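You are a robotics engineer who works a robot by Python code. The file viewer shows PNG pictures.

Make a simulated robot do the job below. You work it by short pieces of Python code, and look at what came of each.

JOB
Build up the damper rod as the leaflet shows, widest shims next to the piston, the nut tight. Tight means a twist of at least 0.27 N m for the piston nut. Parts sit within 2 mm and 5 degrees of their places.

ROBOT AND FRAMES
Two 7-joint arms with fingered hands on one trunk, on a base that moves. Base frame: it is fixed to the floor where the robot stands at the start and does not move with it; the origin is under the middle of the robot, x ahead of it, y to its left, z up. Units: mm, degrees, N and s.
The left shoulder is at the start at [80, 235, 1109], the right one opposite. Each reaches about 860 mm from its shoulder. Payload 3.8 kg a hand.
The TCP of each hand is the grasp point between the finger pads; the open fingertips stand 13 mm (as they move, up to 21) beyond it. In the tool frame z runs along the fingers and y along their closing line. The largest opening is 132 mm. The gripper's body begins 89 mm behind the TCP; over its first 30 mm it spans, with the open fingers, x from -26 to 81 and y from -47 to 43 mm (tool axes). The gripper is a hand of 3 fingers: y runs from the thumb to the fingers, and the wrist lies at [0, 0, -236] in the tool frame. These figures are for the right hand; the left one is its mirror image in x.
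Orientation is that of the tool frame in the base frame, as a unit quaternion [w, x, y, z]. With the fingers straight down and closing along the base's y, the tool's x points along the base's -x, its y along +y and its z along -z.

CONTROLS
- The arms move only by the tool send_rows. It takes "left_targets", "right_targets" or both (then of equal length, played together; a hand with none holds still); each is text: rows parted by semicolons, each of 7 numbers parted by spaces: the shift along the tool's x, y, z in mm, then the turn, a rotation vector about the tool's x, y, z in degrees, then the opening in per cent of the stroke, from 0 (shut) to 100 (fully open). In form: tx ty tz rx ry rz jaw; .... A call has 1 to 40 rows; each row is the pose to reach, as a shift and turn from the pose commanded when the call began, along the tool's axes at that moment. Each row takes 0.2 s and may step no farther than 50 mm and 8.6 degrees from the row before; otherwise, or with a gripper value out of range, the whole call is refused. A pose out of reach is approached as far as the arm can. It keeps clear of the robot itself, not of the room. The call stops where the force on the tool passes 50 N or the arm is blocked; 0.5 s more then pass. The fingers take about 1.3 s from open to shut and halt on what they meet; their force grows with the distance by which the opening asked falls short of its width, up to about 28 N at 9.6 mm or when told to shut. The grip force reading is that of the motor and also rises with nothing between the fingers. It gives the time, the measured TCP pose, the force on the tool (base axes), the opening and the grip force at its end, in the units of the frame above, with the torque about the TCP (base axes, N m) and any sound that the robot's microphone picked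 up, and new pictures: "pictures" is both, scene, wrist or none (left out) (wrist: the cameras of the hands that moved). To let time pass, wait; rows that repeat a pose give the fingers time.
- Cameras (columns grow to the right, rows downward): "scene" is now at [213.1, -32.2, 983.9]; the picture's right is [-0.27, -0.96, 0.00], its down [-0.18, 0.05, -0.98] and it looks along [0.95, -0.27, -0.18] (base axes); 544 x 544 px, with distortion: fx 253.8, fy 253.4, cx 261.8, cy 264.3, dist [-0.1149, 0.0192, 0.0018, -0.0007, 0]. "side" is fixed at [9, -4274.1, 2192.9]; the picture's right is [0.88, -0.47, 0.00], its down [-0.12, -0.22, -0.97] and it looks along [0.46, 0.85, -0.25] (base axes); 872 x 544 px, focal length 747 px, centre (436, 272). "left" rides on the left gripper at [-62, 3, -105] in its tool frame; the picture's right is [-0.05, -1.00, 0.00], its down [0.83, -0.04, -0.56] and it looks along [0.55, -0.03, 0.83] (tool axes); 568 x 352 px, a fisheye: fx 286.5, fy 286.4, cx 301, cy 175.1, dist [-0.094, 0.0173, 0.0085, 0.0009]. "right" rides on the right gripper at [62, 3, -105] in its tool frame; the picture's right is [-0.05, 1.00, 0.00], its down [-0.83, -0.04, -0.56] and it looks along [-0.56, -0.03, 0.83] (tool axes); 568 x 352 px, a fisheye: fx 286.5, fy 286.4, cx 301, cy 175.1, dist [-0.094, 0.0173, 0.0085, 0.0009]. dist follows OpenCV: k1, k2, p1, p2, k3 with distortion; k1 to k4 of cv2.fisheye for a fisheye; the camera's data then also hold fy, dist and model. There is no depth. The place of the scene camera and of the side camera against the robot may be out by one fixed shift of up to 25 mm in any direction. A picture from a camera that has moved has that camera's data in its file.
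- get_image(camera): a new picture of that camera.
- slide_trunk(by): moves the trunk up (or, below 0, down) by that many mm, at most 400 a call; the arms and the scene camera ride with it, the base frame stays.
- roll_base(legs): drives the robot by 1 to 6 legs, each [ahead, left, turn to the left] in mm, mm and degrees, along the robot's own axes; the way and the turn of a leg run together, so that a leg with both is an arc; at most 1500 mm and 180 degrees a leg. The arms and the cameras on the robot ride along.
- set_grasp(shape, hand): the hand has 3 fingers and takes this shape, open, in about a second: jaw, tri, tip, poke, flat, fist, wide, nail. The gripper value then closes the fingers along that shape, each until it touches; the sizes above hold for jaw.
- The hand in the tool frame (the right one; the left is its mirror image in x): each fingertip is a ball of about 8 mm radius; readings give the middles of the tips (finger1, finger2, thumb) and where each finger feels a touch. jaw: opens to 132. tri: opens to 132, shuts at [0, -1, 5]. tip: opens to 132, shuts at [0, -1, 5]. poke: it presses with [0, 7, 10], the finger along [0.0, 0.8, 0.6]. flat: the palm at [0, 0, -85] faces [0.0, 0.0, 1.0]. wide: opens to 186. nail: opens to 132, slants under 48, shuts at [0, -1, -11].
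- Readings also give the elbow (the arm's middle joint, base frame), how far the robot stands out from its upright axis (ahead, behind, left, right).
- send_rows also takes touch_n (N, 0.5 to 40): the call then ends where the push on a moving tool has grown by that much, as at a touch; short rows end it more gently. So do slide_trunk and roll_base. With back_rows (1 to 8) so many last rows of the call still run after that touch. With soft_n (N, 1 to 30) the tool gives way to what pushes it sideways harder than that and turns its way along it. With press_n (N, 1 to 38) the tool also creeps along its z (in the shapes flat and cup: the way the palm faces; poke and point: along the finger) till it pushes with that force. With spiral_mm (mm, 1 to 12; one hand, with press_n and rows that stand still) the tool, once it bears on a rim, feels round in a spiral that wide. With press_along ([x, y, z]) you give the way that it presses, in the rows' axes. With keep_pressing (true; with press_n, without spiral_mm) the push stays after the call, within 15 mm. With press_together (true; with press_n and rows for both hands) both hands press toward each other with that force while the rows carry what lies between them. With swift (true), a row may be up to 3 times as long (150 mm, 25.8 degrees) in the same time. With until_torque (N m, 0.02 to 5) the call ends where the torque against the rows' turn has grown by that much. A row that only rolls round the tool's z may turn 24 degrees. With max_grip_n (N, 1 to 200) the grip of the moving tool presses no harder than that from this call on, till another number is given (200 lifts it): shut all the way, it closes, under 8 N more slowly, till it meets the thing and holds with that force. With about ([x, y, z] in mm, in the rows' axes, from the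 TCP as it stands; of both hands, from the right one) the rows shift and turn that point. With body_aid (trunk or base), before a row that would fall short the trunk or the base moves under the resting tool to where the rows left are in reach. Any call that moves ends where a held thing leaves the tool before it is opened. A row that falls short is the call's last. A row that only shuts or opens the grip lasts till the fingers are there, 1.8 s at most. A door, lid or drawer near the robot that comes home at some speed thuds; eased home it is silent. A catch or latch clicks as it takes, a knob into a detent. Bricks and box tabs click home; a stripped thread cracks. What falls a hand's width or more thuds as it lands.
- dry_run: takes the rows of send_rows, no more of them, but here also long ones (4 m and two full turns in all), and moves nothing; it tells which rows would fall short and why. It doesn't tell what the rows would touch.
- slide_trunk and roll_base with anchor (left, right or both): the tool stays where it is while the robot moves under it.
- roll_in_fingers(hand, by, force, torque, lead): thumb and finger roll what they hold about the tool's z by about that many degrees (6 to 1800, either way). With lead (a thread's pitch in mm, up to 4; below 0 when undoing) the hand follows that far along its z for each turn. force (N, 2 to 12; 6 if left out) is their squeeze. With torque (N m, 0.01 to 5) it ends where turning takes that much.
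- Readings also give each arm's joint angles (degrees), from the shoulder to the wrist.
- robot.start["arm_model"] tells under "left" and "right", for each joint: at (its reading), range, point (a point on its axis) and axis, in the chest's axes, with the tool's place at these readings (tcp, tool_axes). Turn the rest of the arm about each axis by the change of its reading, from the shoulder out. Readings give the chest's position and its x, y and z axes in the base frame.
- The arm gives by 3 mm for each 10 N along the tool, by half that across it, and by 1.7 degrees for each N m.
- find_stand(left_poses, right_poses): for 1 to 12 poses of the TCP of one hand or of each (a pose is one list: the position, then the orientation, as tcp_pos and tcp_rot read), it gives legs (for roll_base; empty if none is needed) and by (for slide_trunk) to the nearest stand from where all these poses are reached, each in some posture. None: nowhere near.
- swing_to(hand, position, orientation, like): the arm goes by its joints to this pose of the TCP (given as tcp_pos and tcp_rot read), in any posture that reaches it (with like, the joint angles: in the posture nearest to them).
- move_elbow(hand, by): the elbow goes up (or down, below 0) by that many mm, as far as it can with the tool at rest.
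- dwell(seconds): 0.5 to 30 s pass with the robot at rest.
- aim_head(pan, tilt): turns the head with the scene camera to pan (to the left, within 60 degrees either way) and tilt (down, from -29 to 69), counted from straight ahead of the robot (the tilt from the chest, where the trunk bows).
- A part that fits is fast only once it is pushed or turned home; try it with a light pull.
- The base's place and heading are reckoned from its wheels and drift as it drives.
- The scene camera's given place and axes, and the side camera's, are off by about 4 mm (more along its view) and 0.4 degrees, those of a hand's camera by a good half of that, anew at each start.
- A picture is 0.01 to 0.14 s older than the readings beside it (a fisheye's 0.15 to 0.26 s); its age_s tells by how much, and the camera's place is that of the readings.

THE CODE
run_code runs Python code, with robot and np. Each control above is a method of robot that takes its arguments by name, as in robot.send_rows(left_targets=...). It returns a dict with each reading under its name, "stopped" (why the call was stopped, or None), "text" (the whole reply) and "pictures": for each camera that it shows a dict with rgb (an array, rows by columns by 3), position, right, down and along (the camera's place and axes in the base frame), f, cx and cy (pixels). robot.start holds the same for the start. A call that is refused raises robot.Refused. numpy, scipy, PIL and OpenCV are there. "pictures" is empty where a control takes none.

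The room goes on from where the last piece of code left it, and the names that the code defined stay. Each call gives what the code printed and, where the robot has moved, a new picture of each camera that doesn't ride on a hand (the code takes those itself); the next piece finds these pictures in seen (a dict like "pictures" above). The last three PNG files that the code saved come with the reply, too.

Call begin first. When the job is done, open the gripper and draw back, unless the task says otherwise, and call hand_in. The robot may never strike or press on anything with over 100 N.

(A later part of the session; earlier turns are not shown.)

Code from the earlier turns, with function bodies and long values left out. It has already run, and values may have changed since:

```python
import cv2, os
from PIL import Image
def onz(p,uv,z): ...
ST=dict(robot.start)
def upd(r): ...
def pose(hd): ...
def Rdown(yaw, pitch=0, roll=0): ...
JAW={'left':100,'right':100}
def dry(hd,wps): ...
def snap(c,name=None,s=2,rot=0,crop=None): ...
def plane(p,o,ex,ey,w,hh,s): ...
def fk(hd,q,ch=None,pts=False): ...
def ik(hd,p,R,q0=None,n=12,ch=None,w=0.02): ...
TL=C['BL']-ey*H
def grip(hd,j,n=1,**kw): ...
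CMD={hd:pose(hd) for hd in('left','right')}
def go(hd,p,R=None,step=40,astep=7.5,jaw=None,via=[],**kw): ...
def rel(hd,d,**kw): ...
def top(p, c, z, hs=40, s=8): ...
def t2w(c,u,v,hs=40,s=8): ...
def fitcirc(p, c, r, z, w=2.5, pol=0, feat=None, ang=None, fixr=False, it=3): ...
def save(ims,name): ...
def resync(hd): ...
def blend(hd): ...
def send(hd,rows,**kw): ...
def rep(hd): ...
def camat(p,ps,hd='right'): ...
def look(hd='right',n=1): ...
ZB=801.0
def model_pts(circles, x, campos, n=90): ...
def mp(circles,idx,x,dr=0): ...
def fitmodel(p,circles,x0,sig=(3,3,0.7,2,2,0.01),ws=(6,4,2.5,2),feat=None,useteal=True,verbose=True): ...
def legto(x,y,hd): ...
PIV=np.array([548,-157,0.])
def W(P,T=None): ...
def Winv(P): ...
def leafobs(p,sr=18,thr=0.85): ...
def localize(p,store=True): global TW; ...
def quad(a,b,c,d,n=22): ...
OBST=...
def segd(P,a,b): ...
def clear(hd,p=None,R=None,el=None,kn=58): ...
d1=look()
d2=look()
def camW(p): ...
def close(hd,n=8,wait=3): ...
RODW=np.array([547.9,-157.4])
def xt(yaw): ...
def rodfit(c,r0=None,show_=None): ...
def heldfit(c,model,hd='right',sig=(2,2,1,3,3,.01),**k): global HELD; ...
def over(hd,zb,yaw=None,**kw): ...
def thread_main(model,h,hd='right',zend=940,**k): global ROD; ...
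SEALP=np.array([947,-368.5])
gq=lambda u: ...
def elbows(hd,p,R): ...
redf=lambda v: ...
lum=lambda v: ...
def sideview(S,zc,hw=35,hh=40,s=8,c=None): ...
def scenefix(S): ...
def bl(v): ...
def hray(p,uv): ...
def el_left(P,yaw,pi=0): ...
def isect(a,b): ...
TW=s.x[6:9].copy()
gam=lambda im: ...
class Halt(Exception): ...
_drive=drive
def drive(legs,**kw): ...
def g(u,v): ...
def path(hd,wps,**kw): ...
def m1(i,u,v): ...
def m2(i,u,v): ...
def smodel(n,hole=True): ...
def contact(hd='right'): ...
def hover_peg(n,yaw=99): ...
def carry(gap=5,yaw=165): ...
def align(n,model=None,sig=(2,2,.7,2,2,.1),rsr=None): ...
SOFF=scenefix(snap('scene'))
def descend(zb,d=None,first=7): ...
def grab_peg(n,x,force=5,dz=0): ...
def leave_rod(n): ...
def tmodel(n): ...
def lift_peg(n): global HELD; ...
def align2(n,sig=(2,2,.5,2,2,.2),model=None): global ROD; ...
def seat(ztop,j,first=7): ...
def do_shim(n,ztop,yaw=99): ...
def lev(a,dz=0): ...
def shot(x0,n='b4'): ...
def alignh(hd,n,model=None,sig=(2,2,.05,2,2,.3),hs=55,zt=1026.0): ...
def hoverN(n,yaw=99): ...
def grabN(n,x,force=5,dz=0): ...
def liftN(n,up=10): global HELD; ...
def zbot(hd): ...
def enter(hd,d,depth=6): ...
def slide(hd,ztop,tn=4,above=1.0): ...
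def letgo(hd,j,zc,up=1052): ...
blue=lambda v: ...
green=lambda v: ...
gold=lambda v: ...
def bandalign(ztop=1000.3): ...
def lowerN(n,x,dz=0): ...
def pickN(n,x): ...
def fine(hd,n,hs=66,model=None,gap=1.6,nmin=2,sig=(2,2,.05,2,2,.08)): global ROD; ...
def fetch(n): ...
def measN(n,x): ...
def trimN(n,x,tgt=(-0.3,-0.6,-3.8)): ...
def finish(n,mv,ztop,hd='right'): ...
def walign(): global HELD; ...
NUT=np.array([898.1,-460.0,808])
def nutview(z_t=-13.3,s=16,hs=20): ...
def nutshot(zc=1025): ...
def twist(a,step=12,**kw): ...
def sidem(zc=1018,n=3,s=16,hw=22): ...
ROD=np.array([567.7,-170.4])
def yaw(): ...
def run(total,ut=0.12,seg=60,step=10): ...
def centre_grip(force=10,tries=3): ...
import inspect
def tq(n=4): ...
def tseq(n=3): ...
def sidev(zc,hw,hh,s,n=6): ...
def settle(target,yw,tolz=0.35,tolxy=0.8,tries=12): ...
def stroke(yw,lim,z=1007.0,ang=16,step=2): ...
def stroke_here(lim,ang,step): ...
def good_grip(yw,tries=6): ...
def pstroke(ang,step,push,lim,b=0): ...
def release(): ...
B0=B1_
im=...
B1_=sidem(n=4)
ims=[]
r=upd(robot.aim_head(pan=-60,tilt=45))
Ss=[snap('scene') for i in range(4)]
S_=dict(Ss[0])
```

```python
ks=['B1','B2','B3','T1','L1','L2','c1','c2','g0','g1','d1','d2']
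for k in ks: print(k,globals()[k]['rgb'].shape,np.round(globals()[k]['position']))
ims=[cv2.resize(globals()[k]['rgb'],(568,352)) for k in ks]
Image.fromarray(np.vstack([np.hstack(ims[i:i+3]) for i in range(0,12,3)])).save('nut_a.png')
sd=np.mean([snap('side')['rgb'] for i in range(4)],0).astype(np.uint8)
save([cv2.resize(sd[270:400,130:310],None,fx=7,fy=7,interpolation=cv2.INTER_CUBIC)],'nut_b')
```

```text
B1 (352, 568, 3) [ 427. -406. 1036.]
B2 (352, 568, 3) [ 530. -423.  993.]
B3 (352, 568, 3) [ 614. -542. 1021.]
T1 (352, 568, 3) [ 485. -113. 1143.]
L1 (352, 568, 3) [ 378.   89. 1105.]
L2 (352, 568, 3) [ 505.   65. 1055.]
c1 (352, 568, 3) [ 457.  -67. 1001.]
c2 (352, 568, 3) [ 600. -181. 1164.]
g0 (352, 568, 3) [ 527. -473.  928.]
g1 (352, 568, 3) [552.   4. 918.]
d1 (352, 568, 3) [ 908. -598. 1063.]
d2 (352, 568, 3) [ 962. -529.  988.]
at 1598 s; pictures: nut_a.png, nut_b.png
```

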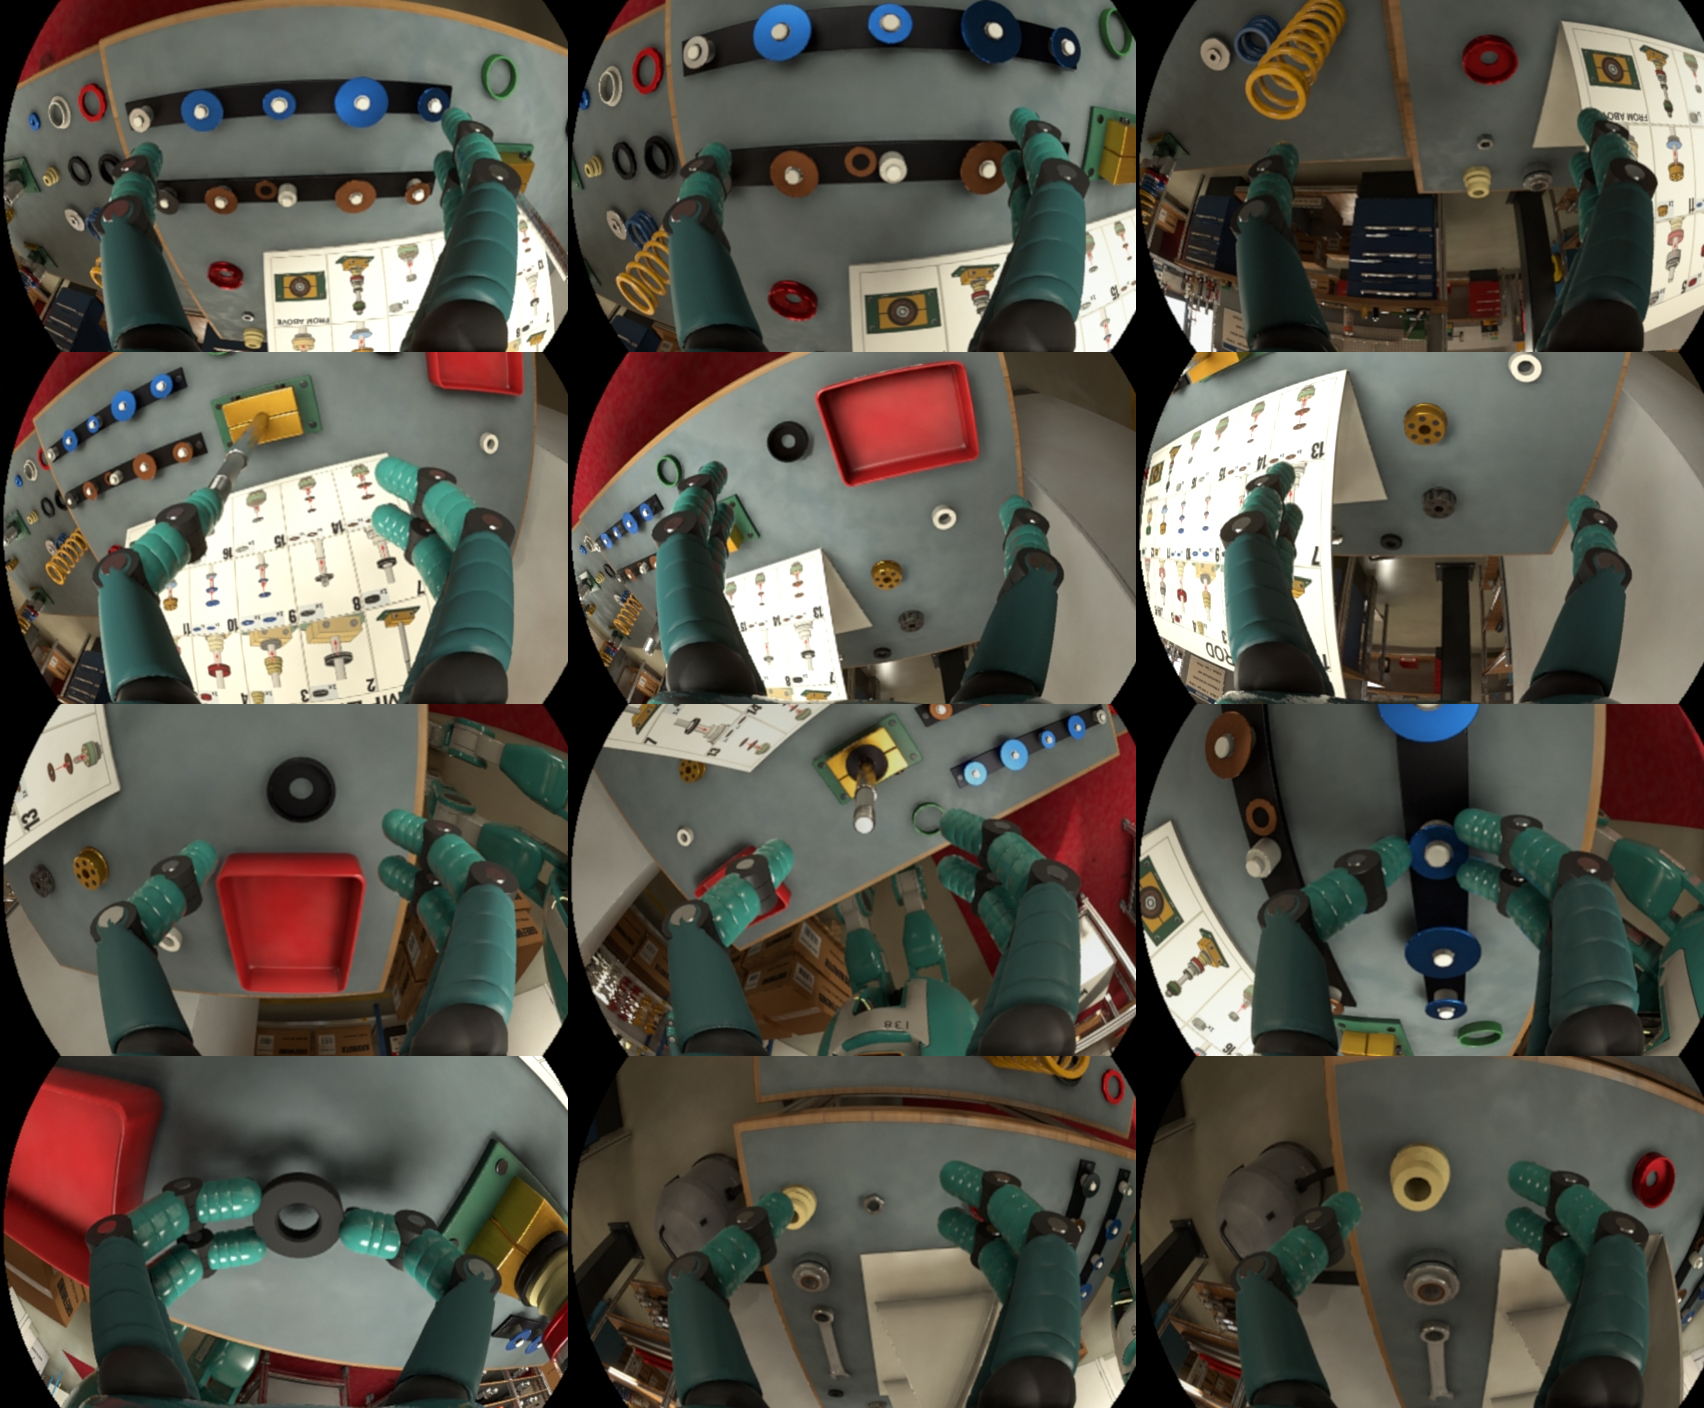

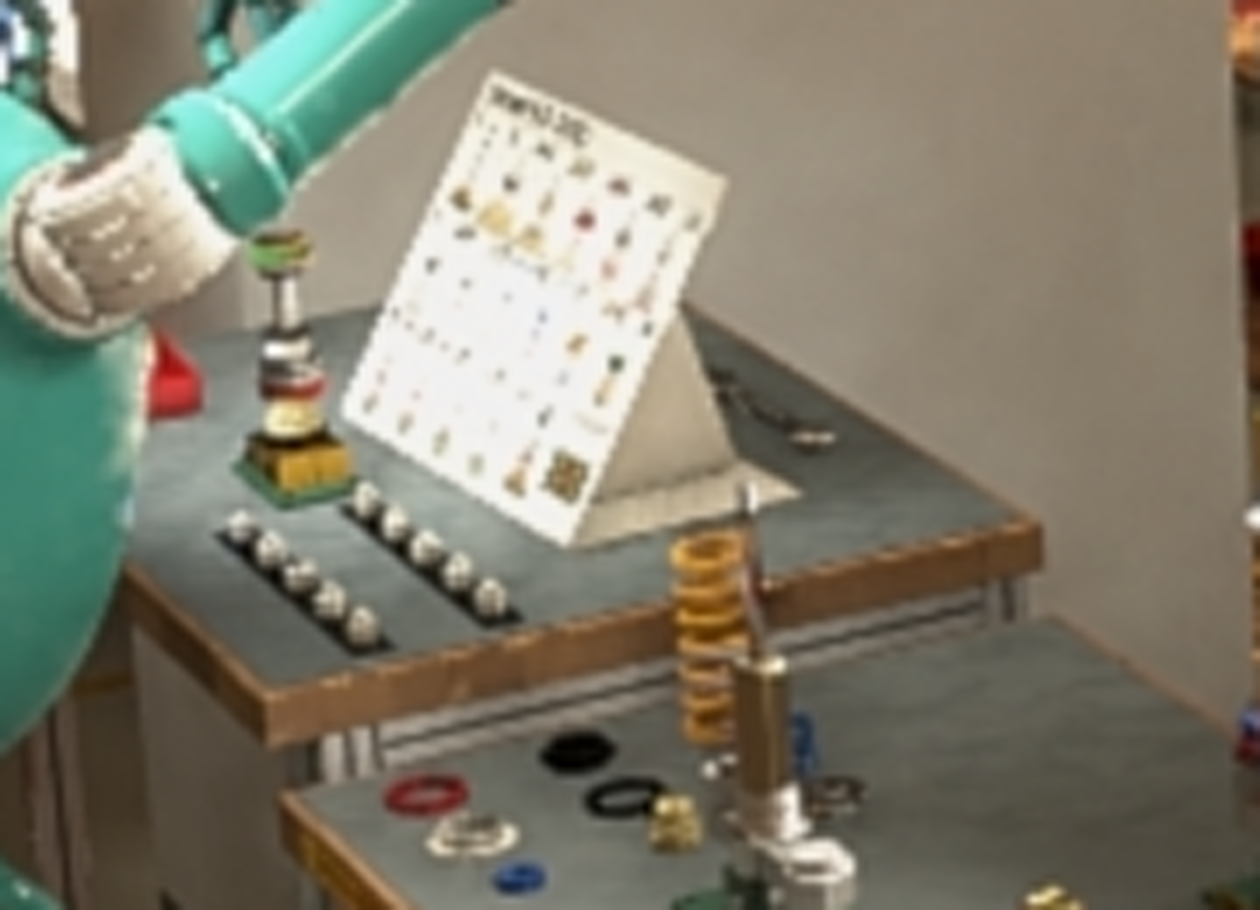

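```python
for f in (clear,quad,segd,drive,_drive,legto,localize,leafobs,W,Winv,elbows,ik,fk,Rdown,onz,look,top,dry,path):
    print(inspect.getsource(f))
print(TW,TL,PIV,RODW,ROD,SEALP,NUT)
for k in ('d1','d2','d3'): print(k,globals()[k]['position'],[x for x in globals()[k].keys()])
save([cv2.resize(d1['rgb'],None,fx=2.5,fy=2.5,interpolation=cv2.INTER_CUBIC)],'nut_a')
save([cv2.resize(d2['rgb'],None,fx=2.5,fy=2.5,interpolation=cv2.INTER_CUBIC)],'nut_b')
```

```text
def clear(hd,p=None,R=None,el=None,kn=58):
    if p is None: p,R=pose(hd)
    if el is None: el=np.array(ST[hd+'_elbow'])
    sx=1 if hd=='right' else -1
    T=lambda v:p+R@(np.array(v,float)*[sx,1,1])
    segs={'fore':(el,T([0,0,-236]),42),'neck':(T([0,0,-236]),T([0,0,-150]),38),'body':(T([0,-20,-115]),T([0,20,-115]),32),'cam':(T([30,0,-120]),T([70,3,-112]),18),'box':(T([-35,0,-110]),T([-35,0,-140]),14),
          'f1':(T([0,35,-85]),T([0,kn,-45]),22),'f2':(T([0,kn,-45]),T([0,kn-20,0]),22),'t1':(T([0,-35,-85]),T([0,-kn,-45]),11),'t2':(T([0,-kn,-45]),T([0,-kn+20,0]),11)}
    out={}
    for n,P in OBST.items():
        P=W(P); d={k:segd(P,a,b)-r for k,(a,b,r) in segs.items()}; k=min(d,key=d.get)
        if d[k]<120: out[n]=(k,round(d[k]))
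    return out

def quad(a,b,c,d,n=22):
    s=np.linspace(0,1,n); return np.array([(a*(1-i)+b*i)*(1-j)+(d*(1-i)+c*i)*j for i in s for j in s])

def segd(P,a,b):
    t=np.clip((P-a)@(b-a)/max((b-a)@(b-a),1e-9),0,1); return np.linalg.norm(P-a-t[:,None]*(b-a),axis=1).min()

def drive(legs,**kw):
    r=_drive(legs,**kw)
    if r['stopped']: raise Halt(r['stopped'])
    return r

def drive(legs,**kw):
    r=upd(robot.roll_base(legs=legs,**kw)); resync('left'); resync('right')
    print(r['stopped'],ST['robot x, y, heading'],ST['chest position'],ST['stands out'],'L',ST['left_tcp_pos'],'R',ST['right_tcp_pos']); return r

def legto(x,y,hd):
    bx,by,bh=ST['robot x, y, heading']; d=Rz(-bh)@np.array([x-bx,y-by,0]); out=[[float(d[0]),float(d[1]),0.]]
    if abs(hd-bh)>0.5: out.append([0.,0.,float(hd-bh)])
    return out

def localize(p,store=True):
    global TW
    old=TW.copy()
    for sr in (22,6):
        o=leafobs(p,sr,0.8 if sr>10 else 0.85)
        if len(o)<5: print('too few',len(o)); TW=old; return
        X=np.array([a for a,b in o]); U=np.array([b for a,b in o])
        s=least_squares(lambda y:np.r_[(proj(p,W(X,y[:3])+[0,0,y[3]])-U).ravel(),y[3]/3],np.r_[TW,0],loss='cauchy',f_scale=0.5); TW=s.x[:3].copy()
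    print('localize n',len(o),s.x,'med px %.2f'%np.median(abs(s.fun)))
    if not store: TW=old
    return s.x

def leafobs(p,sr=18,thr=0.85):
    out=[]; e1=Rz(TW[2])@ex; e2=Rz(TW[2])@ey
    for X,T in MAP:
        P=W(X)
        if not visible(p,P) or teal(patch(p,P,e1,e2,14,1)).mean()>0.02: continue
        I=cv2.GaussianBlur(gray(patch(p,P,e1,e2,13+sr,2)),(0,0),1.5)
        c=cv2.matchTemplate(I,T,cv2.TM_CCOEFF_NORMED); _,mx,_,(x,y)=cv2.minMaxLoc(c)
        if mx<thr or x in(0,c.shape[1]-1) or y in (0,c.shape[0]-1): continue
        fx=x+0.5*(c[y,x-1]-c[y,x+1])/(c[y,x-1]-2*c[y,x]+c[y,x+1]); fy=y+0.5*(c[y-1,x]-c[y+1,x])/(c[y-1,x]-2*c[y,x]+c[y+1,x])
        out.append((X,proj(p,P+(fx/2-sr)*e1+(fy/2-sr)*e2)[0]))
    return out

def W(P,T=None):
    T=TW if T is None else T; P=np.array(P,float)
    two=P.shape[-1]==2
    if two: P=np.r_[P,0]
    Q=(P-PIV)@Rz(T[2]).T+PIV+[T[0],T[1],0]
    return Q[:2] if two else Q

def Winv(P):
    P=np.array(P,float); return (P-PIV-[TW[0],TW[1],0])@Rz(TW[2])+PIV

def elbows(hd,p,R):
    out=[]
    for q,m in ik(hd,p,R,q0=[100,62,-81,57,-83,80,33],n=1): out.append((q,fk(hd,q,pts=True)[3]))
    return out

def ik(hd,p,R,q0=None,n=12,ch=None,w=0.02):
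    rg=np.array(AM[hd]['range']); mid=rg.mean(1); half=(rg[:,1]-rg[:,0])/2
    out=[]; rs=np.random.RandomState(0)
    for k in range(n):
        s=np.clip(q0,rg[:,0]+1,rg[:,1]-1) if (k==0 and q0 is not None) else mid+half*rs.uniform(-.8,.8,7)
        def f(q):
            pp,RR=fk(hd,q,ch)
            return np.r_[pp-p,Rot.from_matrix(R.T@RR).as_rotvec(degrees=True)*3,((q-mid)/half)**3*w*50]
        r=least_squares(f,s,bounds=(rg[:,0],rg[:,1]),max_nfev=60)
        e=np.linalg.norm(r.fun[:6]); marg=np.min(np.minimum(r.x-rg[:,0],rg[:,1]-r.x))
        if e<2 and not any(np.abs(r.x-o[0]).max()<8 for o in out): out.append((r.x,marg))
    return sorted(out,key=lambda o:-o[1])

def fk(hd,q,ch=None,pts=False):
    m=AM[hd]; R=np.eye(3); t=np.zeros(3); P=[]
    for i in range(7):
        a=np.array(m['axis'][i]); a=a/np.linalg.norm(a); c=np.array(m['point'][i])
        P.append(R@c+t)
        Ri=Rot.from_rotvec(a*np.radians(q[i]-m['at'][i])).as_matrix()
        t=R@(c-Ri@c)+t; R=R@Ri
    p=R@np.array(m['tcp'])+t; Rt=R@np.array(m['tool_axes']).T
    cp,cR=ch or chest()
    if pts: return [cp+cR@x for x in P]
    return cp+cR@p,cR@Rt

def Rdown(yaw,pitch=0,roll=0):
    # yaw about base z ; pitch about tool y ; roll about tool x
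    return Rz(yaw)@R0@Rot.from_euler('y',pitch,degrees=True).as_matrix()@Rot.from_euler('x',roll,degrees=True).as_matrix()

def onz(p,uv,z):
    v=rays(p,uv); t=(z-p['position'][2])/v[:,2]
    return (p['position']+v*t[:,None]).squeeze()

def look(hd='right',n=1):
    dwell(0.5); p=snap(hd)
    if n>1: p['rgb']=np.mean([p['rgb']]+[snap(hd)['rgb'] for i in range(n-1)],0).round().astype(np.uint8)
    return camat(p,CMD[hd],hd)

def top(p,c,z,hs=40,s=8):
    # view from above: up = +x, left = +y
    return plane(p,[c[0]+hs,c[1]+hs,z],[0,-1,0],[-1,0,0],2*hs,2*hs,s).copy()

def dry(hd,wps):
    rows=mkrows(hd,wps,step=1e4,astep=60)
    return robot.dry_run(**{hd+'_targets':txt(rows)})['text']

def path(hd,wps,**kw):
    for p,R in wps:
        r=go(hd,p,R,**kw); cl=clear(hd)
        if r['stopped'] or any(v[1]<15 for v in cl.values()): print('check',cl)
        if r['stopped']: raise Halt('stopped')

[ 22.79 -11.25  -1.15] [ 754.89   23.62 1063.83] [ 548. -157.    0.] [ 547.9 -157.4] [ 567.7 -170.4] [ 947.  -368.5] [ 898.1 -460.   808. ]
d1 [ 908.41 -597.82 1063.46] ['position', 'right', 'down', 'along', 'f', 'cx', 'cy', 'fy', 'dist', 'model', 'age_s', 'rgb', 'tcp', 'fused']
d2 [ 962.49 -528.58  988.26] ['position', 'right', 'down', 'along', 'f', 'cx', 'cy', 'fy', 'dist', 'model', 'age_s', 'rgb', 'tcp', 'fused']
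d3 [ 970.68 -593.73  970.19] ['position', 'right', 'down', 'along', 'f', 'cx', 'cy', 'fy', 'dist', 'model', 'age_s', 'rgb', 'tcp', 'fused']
at 1598 s; pictures: nut_a.png, nut_b.png
```

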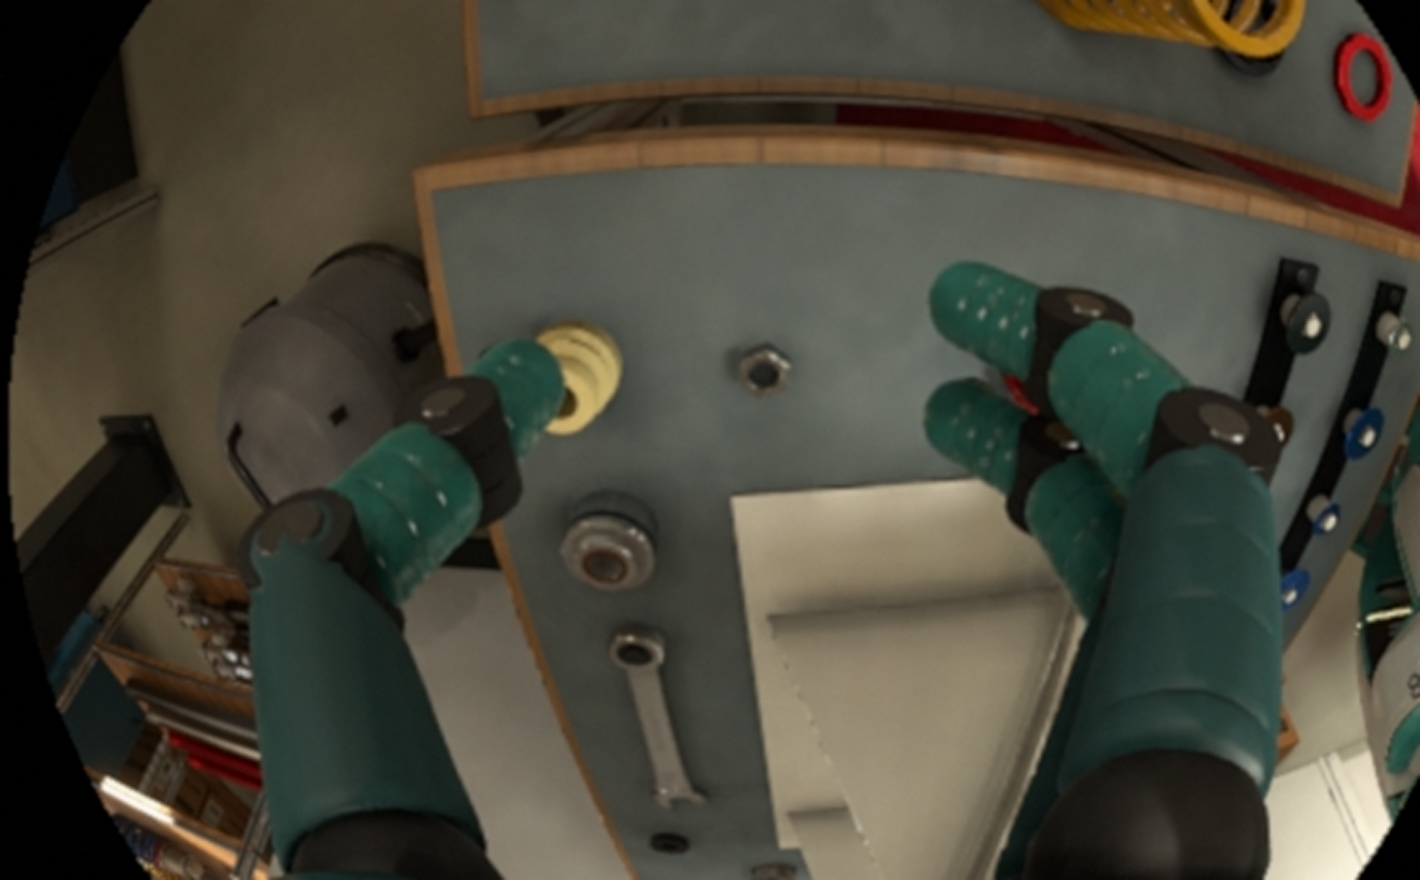

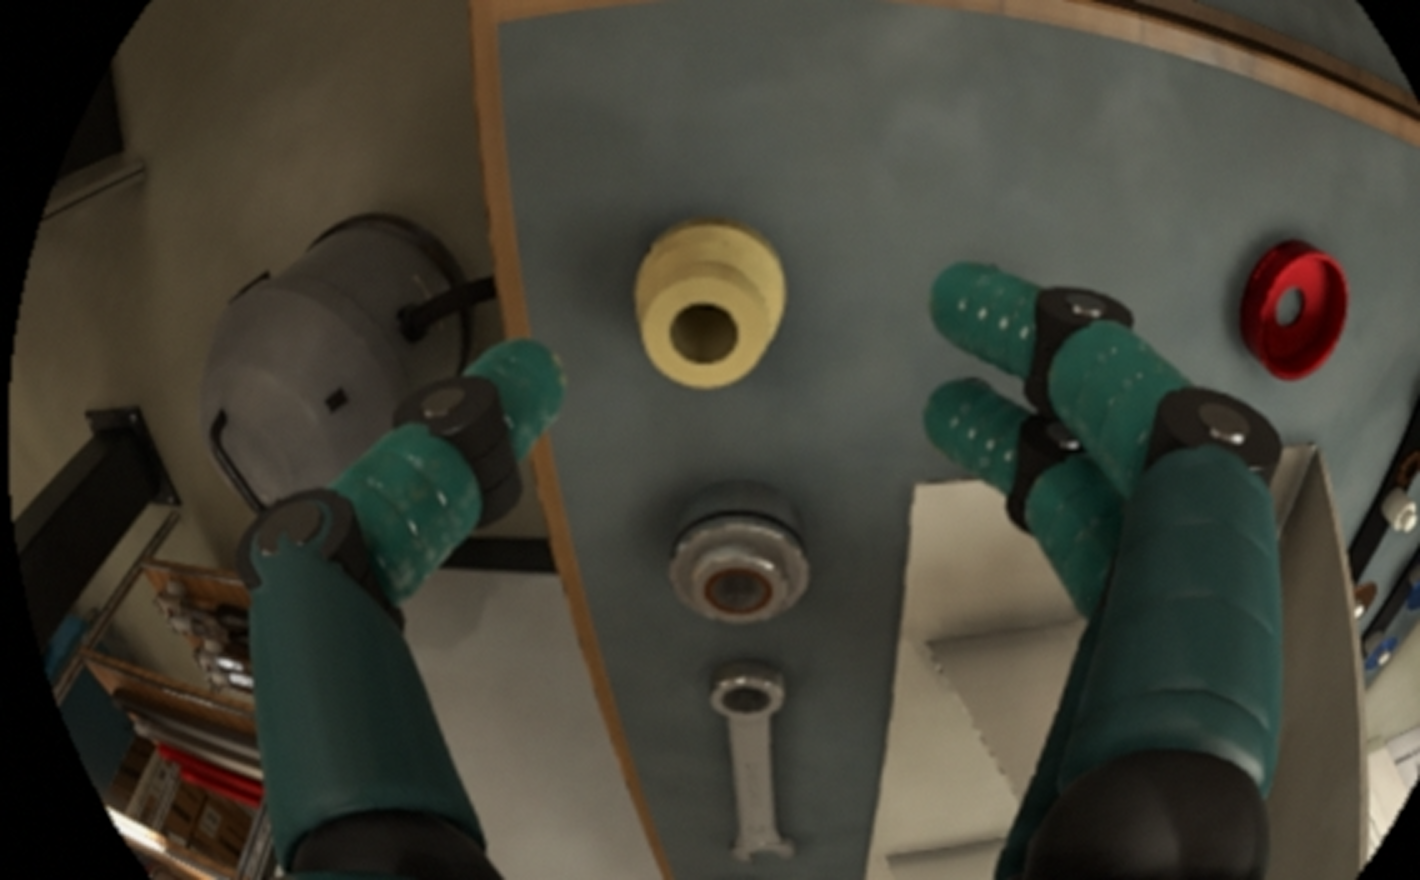

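```python
for p_c,pts in ((d1,[(637,650),(680,797),(607,548),(763,370)]),(d2,[(748,692),(762,850),(740,568)])):
    uv=np.array(pts)/2.5
    print(onz(p_c,uv[:1],ZB+8).round(0),onz(p_c,uv[1:2],ZB+4).round(0),onz(p_c,uv[2:3],ZB+22).round(0))
print({k:(np.round(W(v).min(0)),np.round(W(v).max(0))) for k,v in OBST.items()})
for k,v in OBST.items():
    if len(v)==484: print(k,np.round(W(v)[[0,21,483,462]]).tolist())
print(ST['robot x, y, heading'],ST['chest position'],ST['stands out'])
im=plane(d2,[1080,-100,ZB+4],[0,-1,0],[-1,0,0],330,220,4)
save([gam(im)],'nut_a')
```

```text
[ 933. -278.  809.] [899. -83. 805.] [ 947. -370.  823.]
[ 933. -280.  809.] [899. -82. 805.] [ 946. -368.  823.]
{'leaf': (array([ 627., -439.,  802.]), array([ 875.,    8., 1064.])), 'rod': (array([ 571., -168.,  840.]), array([ 571., -168., 1020.])), 'cab': (array([552., 345., 800.]), array([1117.,  796., 1322.])), 'spring': (array([ 743., -684.,  760.]), array([ 787., -643.,  880.]))}
[263.3, -393.2, 23.1] [284.4, -380.9, 1124.1] [446.0, 280.0, 585.0, 302.0]
at 1598 s; pictures: nut_a.png
```

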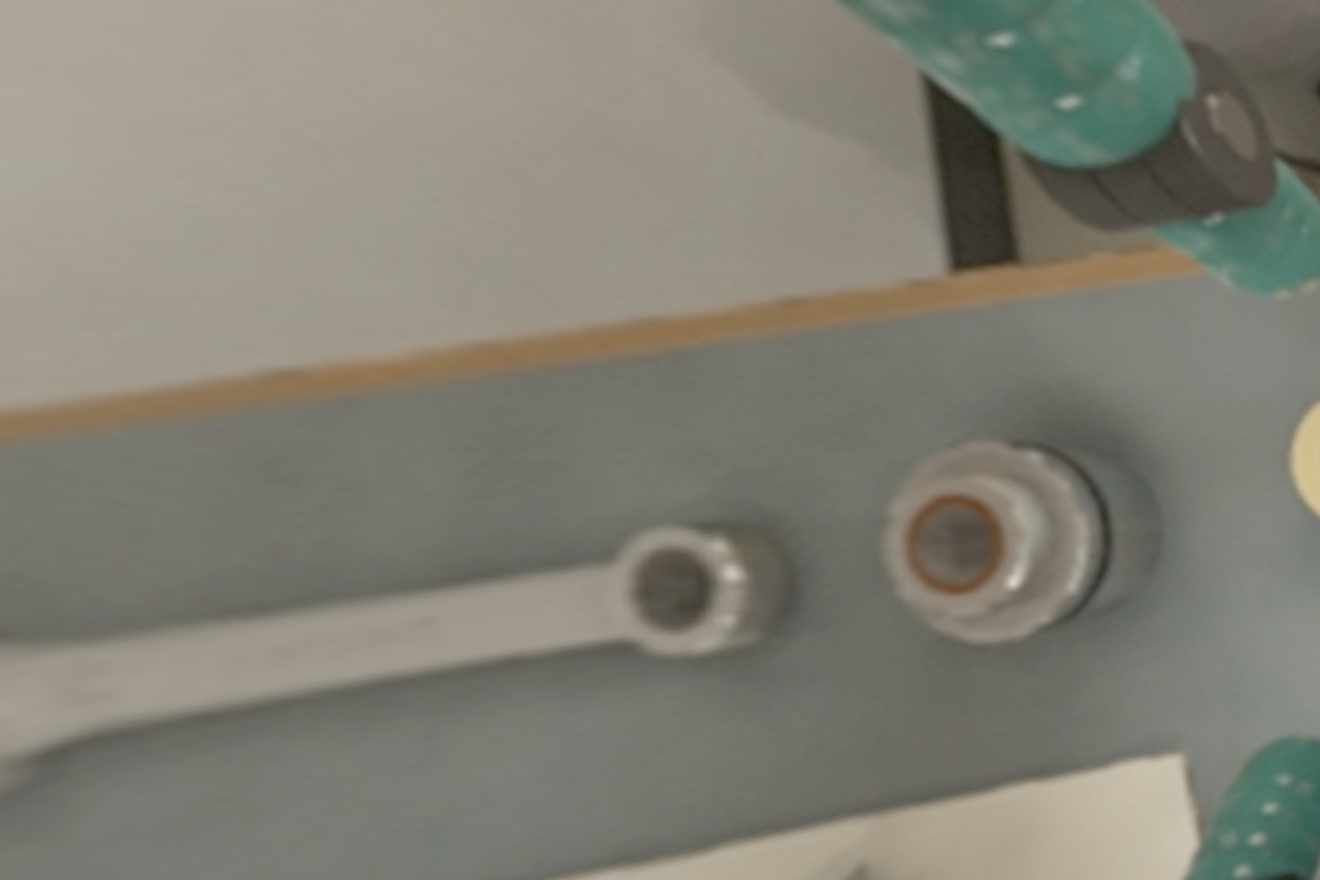

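```python
r=upd(robot.aim_head(pan=36,tilt=0))
r=go('right',np.array([567.3,-170.5,1060]),Rdown(236),step=20,astep=8); assert not r['stopped']
r=go('right',np.array([567.3,-170.5,1016]),Rdown(236),step=10); assert not r['stopped']
r=go('right',np.array([567.3,-170.5,1009]),Rdown(236),step=2,touch_n=2.5); assert not r['stopped']
B0=sidem(n=4)
if good_grip(236):
    grip('right',0,n=1,max_grip_n=200); rep('right')
    r=upd(robot.roll_in_fingers(hand='right',by=20,force=12,torque=0.38,lead=1.5)); resync('right')
    print('\n'.join(l for l in r['text'].split('\n') if not l.startswith(('left','chest','head','stands','robot','trunk'))))
c,im=nutview(-11)
B1_=sidem(n=4)
save([im],'nut_a'); save([B0,B1_],'nut_b'); print(yaw())
```

```text
settle 7 [ 565.8 -170.9 1006.5] [-0.5, -0.2, -0.8]
right t 1610.7 pos [ 566.6 -172.  1006. ] cmd [ 566.86 -170.85 1006.31] z [ 0. -0. -1.] yaw -123.9 F [-1.5, -4.5, -0.6] T [-0.02, -0.11, -0.04] w 8.8 gf 13.8 touch [[8.5, 10.0, -4.2], [-6.6, 2.2, -3.1], [0.0, -8.9, -11.9]] tips [[12.3, 14.9, -11.2], [-12.7, 8.2, -9.4], [0.3, -16.4, -11.3]] q [120.  28. -67. 100. -78.  96. -24.]
   d 7.36
settle 7 [ 568.4 -171.2 1005.7] [-0.1, -0.2, 0.1]
right t 1619.1 pos [ 568.6 -171.7 1007.3] cmd [ 567.6  -170.62 1006.48] z [ 0. -0. -1.] yaw -123.8 F [1.1, -2.6, -1.0] T [-0.02, -0.11, -0.01] w 8.5 gf 14.6 touch [[7.3, 7.3, -2.5], [-7.1, 4.0, -2.5], [0.2, -9.7, -11.7]] tips [[11.5, 12.5, -9.8], [-11.8, 9.1, -9.7], [0.2, -16.2, -12.2]] q [120.  28. -67. 100. -78.  96. -24.]
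   d 3.34
settle 0 [ 567.6 -171.  1006.2] [0.8, 0.0, -0.6]
right t 1623.0 pos [ 567.9 -171.3 1006.5] cmd [ 567.6  -170.62 1006.48] z [ 0.01 -0.   -1.  ] yaw -123.8 F [1.4, -0.2, 0.7] T [-0.02, -0.07, 0.03] w 9.8 gf 13.3 touch [[7.0, 8.4, -5.0], [-7.1, 6.4, -4.6], [0.4, -10.0, -10.3]] tips [[12.1, 12.6, -10.1], [-11.8, 11.2, -10.7], [-0.8, -15.6, -12.2]] q [120.  28. -67.  99. -78.  96. -24.]
   d 1.7600000000000002
right t 1623.7 pos [ 567.8 -171.1 1006.6] cmd [ 567.6  -170.62 1006.48] z [ 0.01 -0.   -1.  ] yaw -123.8 F [1.8, 0.9, 0.7] T [-0.09, -0.09, 0.0] w 8.9 gf 28.2 touch [[7.2, 8.1, -3.1], [-6.7, 6.7, -3.4], [-2.3, -10.2, -9.4]] tips [[12.1, 12.6, -10.1], [-12.2, 10.9, -9.9], [-0.8, -15.6, -12.2]] q [120.  28. -67.  99. -78.  96. -24.]
time: 1629.0
right_tcp_pos: [567.8, -170.6, 1006.1]
right_tcp_rot: [0.0, 0.951, 0.31, 0.001]
right_force: [-1.6, 0.7, 0.1]
right_mean force: [0.58, 1.6, 0.57]
right_ft_torque: [0.01, 0.01, 0.04]
right_grip_width: 16.4
right_finger_force: 0.1
right_shape: nail
right_fingertips: [[12.2, 16.0, -10.1], [-11.9, 16.1, -11.2], [-0.4, -17.5, -11.9]]
right_touch: [-, -, [2.6, -10.5, -10.9]]
right_joint angles: [121.1, 28.0, -68.3, 99.5, -77.0, 95.2, -4.0]
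right_elbow: [700.0, -439.5, 1211.0]
stops so far: 2
fingers rolled: 20.0
strokes: 1
216.10907117415576
at 1630 s; pictures: scene, side, nut_a.png, nut_b.png
```

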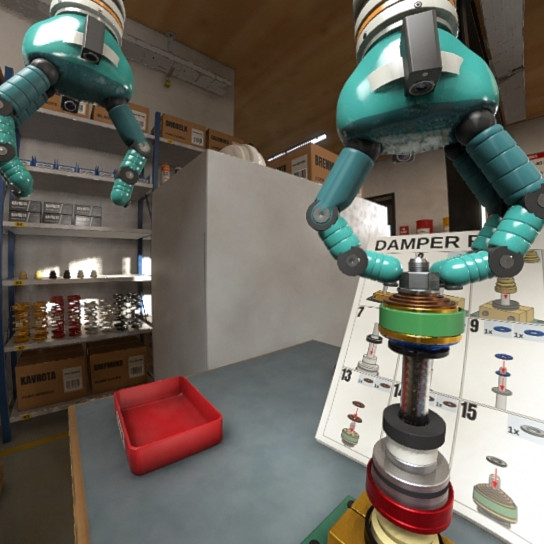

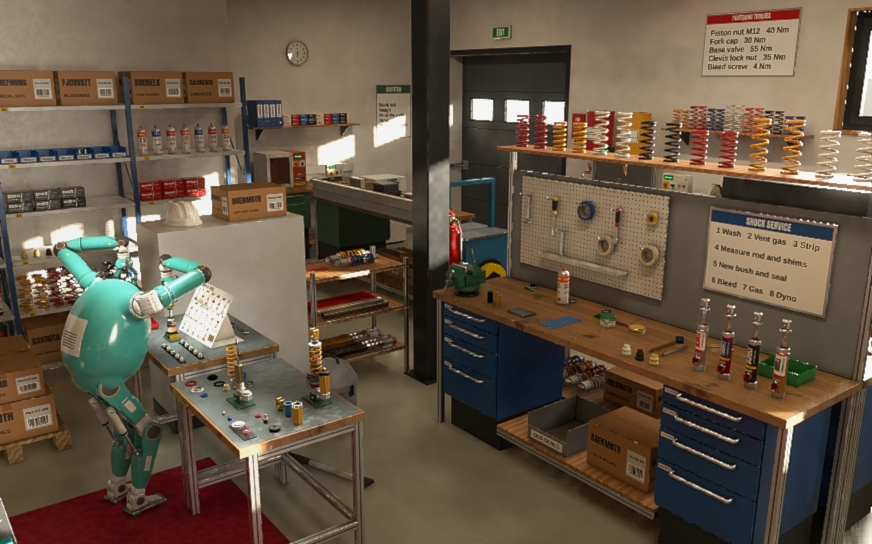

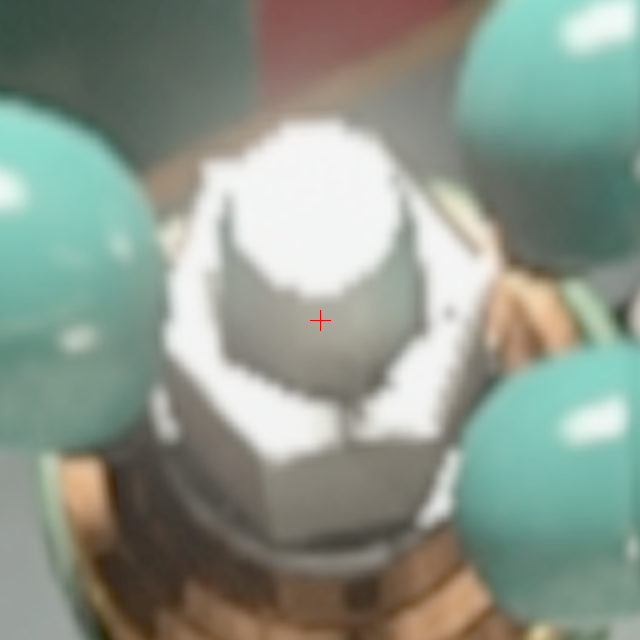

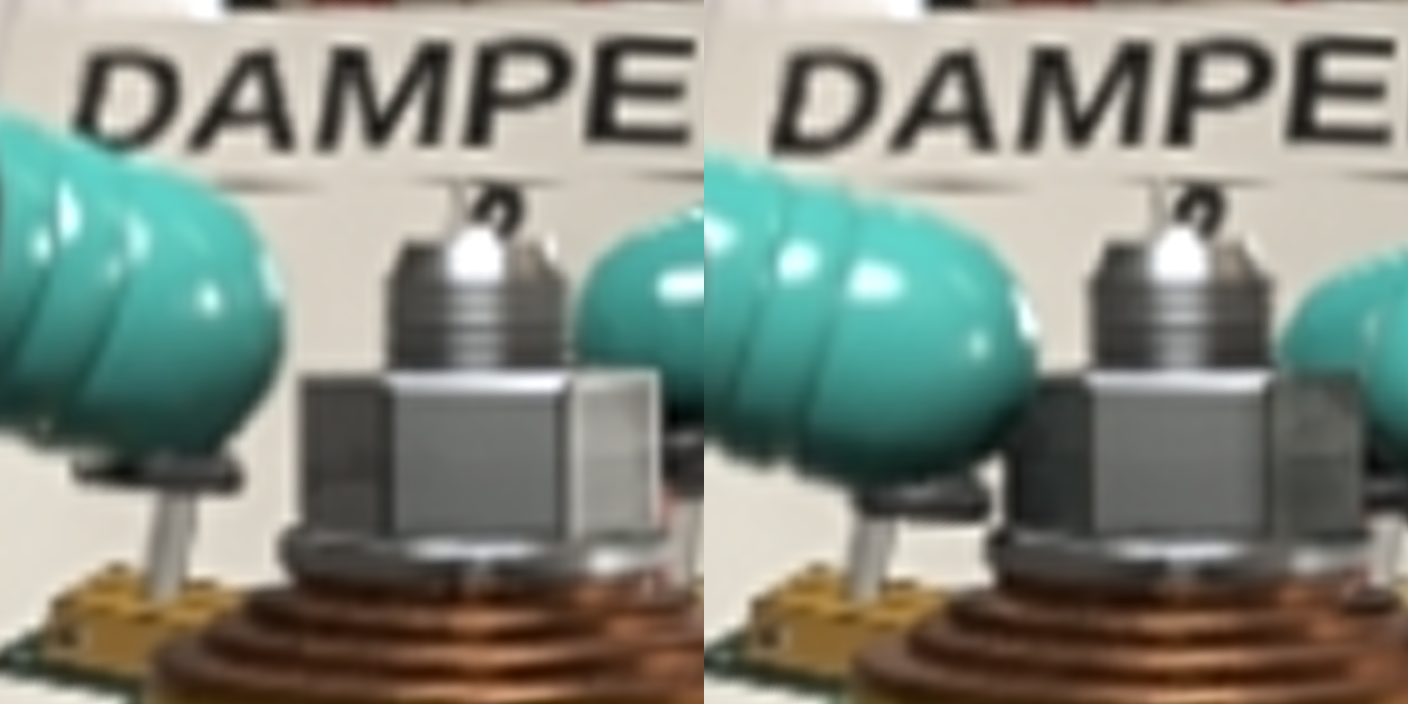

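```python
def stage(a,dx,dy=0,dz=0,n=2,**kw):
    r=send('right',[[dx*(i+1)/n,dy*(i+1)/n,dz*(i+1)/n,0,0,a*(i+1)/n,0] for i in range(n)],**kw)
    R=CMD['right'][1]; T=ST['right_ft_torque']
    print('yaw %.1f'%yaw(),'T',T,'Ftool',(R.T@np.array(ST['right_force'])).round(1),'w',ST['right_grip_width'],ST['right_touch'],'z',pose('right')[0][2])
    return r['stopped'] or ST['right_grip_width']<5.5 or T[2]>0.42 or np.linalg.norm(ST['right_force'])>26
def unload():
    grip('right',28/1.32,n=3)
grip('right',28/1.32,n=3)
B0=B1_
if good_grip(236):
    close('right',28,wait=3)
    for a,dx in ((6,-2.0),(4,-1.5),(4,-1.2),(4,-0.8),(4,0)):
        if stage(a,dx): break
    im=nutview(-11)[1]
    send('right',[[3,0,0,0,0,0,0],[3,0,0,0,0,0,28/1.32],[3,0,0,0,0,0,28/1.32]]); JAW['right']=28/1.32; rep('right')
B1_=sidem(n=4)
save([im],'nut_a'); save([B0,B1_],'nut_b'); print(yaw())
```

```text
settle 7 [ 566.1 -171.  1004.7] [-0.4, -0.3, 0.1]
right t 1637.8 pos [ 565.2 -172.3 1006.7] cmd [ 566.64 -170.66 1006.13] z [-0. -0. -1.] yaw -123.9 F [-1.2, -5.5, 0.6] T [-0.04, -0.12, -0.03] w 9.8 gf 14.1 touch [[8.0, 11.0, -3.6], [-7.0, 3.9, -2.9], [-0.5, -9.2, -12.4]] tips [[12.7, 16.1, -11.1], [-11.5, 8.9, -10.4], [0.1, -15.2, -12.6]] q [120.  27. -67. 100. -78.  97. -23.]
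   d 7.140000000000001
settle 7 [ 566.9 -170.2 1006.8] [0.2, -0.2, 0.6]
right t 1646.4 pos [ 567.4 -170.4 1006.8] cmd [ 567.32 -170.68 1006.48] z [ 0. -0. -1.] yaw -124.1 F [1.0, -0.2, 0.1] T [-0.05, -0.04, 0.03] w 10.8 gf 9.7 touch [[6.6, 7.9, -5.3], [-6.9, 7.2, -5.5], [0.3, -9.8, -11.6]] tips [[12.5, 12.2, -11.8], [-12.0, 11.7, -11.2], [0.3, -17.4, -12.4]] q [120.  27. -67.  99. -78.  97. -24.]
   d 0.6200000000000001
right t 1647.8 pos [ 567.3 -170.4 1007. ] cmd [ 567.32 -170.68 1006.48] z [ 0.01 -0.01 -1.  ] yaw -123.9 F [2.1, 0.8, 0.7] T [-0.05, -0.11, 0.02] w 9.7 gf 19.3 touch [[6.8, 7.6, -3.9], [-6.6, 6.3, -4.9], [-1.0, -9.0, -10.5]] tips [[12.5, 12.2, -11.8], [-12.0, 11.7, -11.2], [-0.2, -15.4, -11.9]] q [120.  27. -67.  99. -78.  97. -24.]
yaw 230.0 T [-0.04, -0.1, 0.27] Ftool [ 6.7  1.9 -1. ] w 9.0 [[6.7, 6.4, -3.7], [-7.0, 6.8, -3.7], [1.9, -10.7, -8.7]] z 1006.2
OFF [ 4.06  3.49 -0.08]
yaw 226.4 T [-0.09, -0.05, 0.31] Ftool [11.8  2.6 -2.4] w 8.0 [[7.5, 5.4, -3.8], [-6.6, 6.5, -3.1], [1.4, -10.4, -7.3]] z 1006.4
yaw 222.4 T [-0.13, -0.06, 0.37] Ftool [13.1 -0.1 -2.3] w 8.0 [[6.6, 5.4, -4.2], [-7.4, 6.9, -2.8], [1.9, -11.2, -9.5]] z 1006.9
yaw 218.4 T [-0.21, -0.03, 0.35] Ftool [17.  -3.5 -1.4] w 7.4 [[7.7, 4.5, -4.5], [-7.0, 8.2, -3.4], [1.6, -11.1, -10.0]] z 1007.0
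yaw 214.4 T [-0.19, 0.02, 0.26] Ftool [17.8 -3.9  1.6] w 7.8 [[6.4, 5.2, -5.0], [-6.9, 7.9, -3.2], [-0.3, -10.7, -9.7]] z 1007.0
OFF [-4.96 -2.69 -1.01]
right t 1653.4 pos [ 565.4 -172.4 1005.4] cmd [ 565.4 -172.4 1005.4] z [ 0.  0. -1.] yaw -145.9 F [-0.2, -0.1, 0.8] T [0.02, 0.0, -0.03] w 28.7 gf 0.0 touch None tips [[12.2, 22.5, -11.5], [-12.0, 22.0, -11.0], [0.0, -23.2, -11.6]] q [121.  28. -68. 100. -77.  95.  -1.]
214.07903812863574
at 1653 s; pictures: scene, side, nut_a.png, nut_b.png
```

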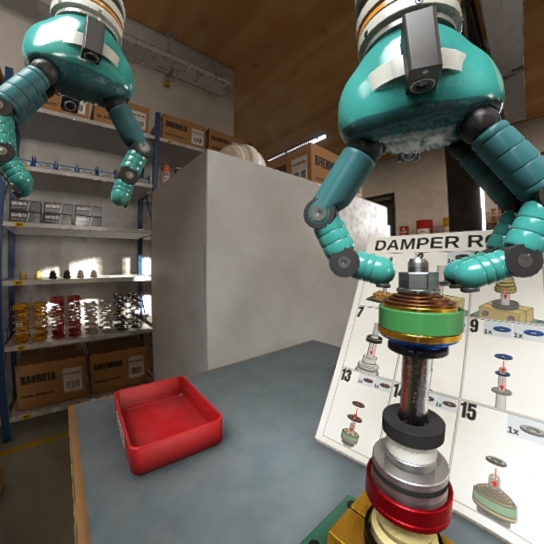

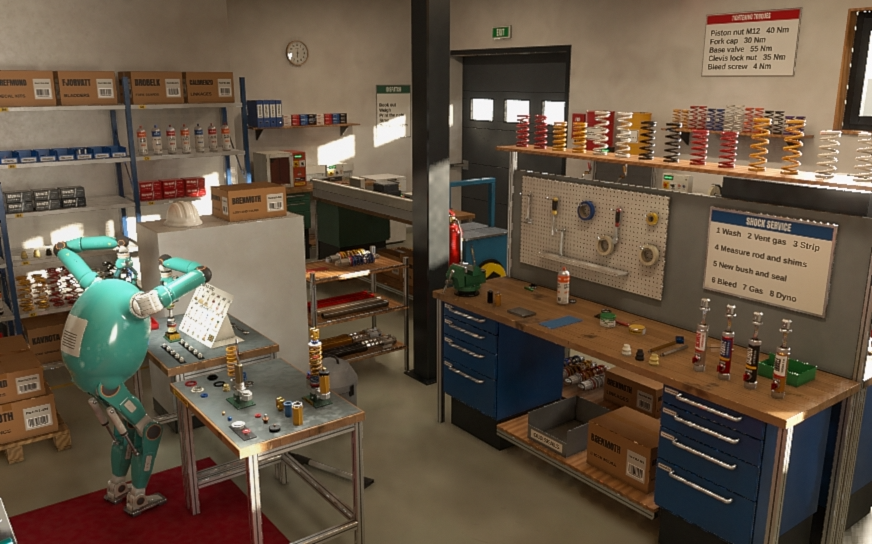

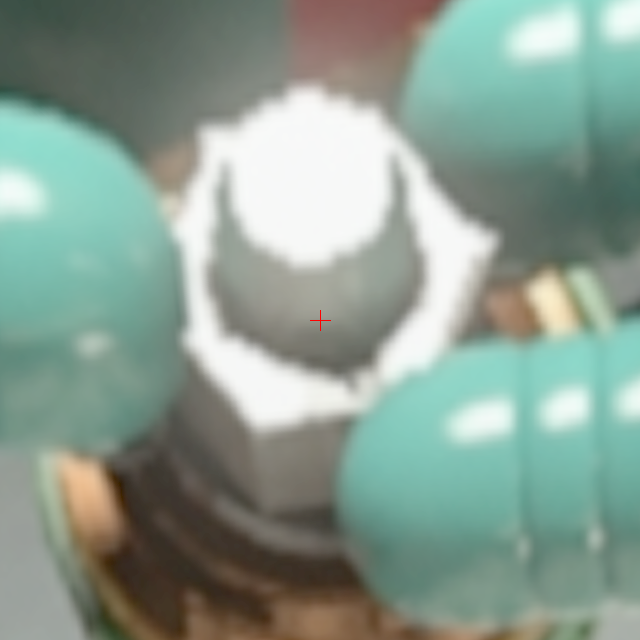

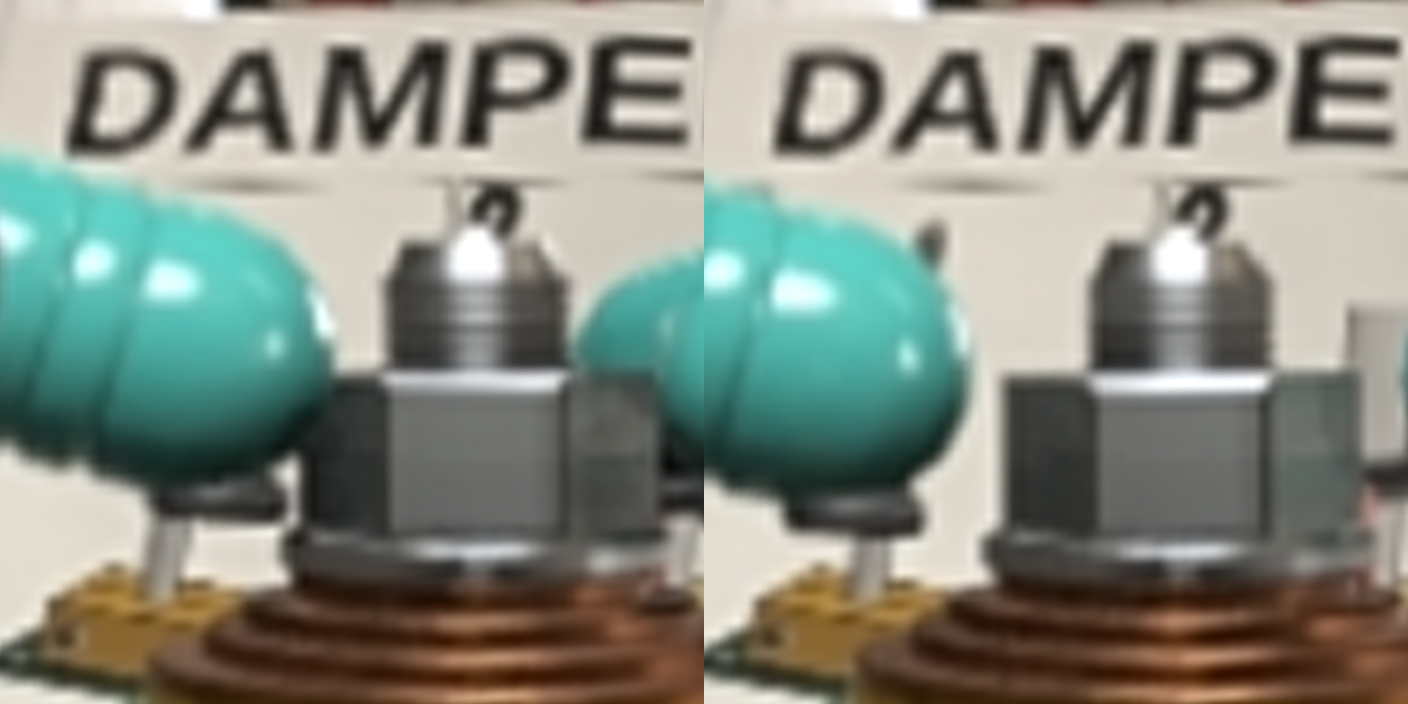

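```python
r=grip('right',36/1.32,n=2)
r=rel('right',[0,0,12],step=3,touch_n=4); assert not r['stopped']
r=rel('right',[0,0,80],step=20); assert not r['stopped']
rep('right'); print(clear('right'))
c=look('right',3); TOPV=gam(top(c,ROD,1004,hs=45,s=8))
path('right',[(np.array([560,-330,1100]),Rdown(170))],step=25,astep=8)
r=upd(robot.set_grasp(shape='jaw',hand='right')); JAW['right']=100
grip('left',100,n=3)
rep('right'); rep('left'); print(clear('right'),clear('left'))
SA,imA=sidev(995,34,36,11)
r=upd(robot.aim_head(pan=36,tilt=22))
SB,imB=sidev(925,60,125,4)
save([TOPV,imA,imB],'nut_a')
```

```text
right t 1656.8 pos [ 566.8 -173.5 1098.4] cmd [ 566.32 -173.45 1097.85] z [ 0.  0. -1.] yaw -146.0 F [0.4, -0.5, 0.8] T [0.02, -0.02, 0.02] w 33.5 gf 0.1 touch None tips [[12.7, 25.3, -10.1], [-12.6, 26.1, -10.3], [0.1, -26.3, -10.9]] q [131.  30. -66.  92. -67. 100.  -6.]
{'rod': ('f2', 66)}
right t 1661.5 pos [ 560.2 -330.5 1099.9] cmd [ 560.1  -330.45 1100.  ] z [-0. -0. -1.] yaw 169.8 F [0.1, 0.1, 0.4] T [0.01, 0.03, 0.0] w 131.3 gf 0.1 touch None tips [[11.7, 74.3, 5.1], [-11.5, 73.7, 6.4], [-0.4, -75.3, 3.9]] q [133.  57. -65. 123. -54.  95.  43.]
left t 1661.5 pos [ 379.7   18.8 1094. ] cmd [ 380.1   18.4 1094.1] z [-0.  0. -1.] yaw 103.8 F [-0.6, -0.4, 1.0] T [0.0, 0.01, 0.04] w 131.0 gf 0.1 touch None tips [[-11.9, 74.5, 4.7], [12.2, 74.4, 6.0], [0.1, -75.3, 3.6]] q [ 68. 130. -18. 132. -44.  92.  31.]
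{} {}
at 1663 s; pictures: scene, side, nut_a.png
```

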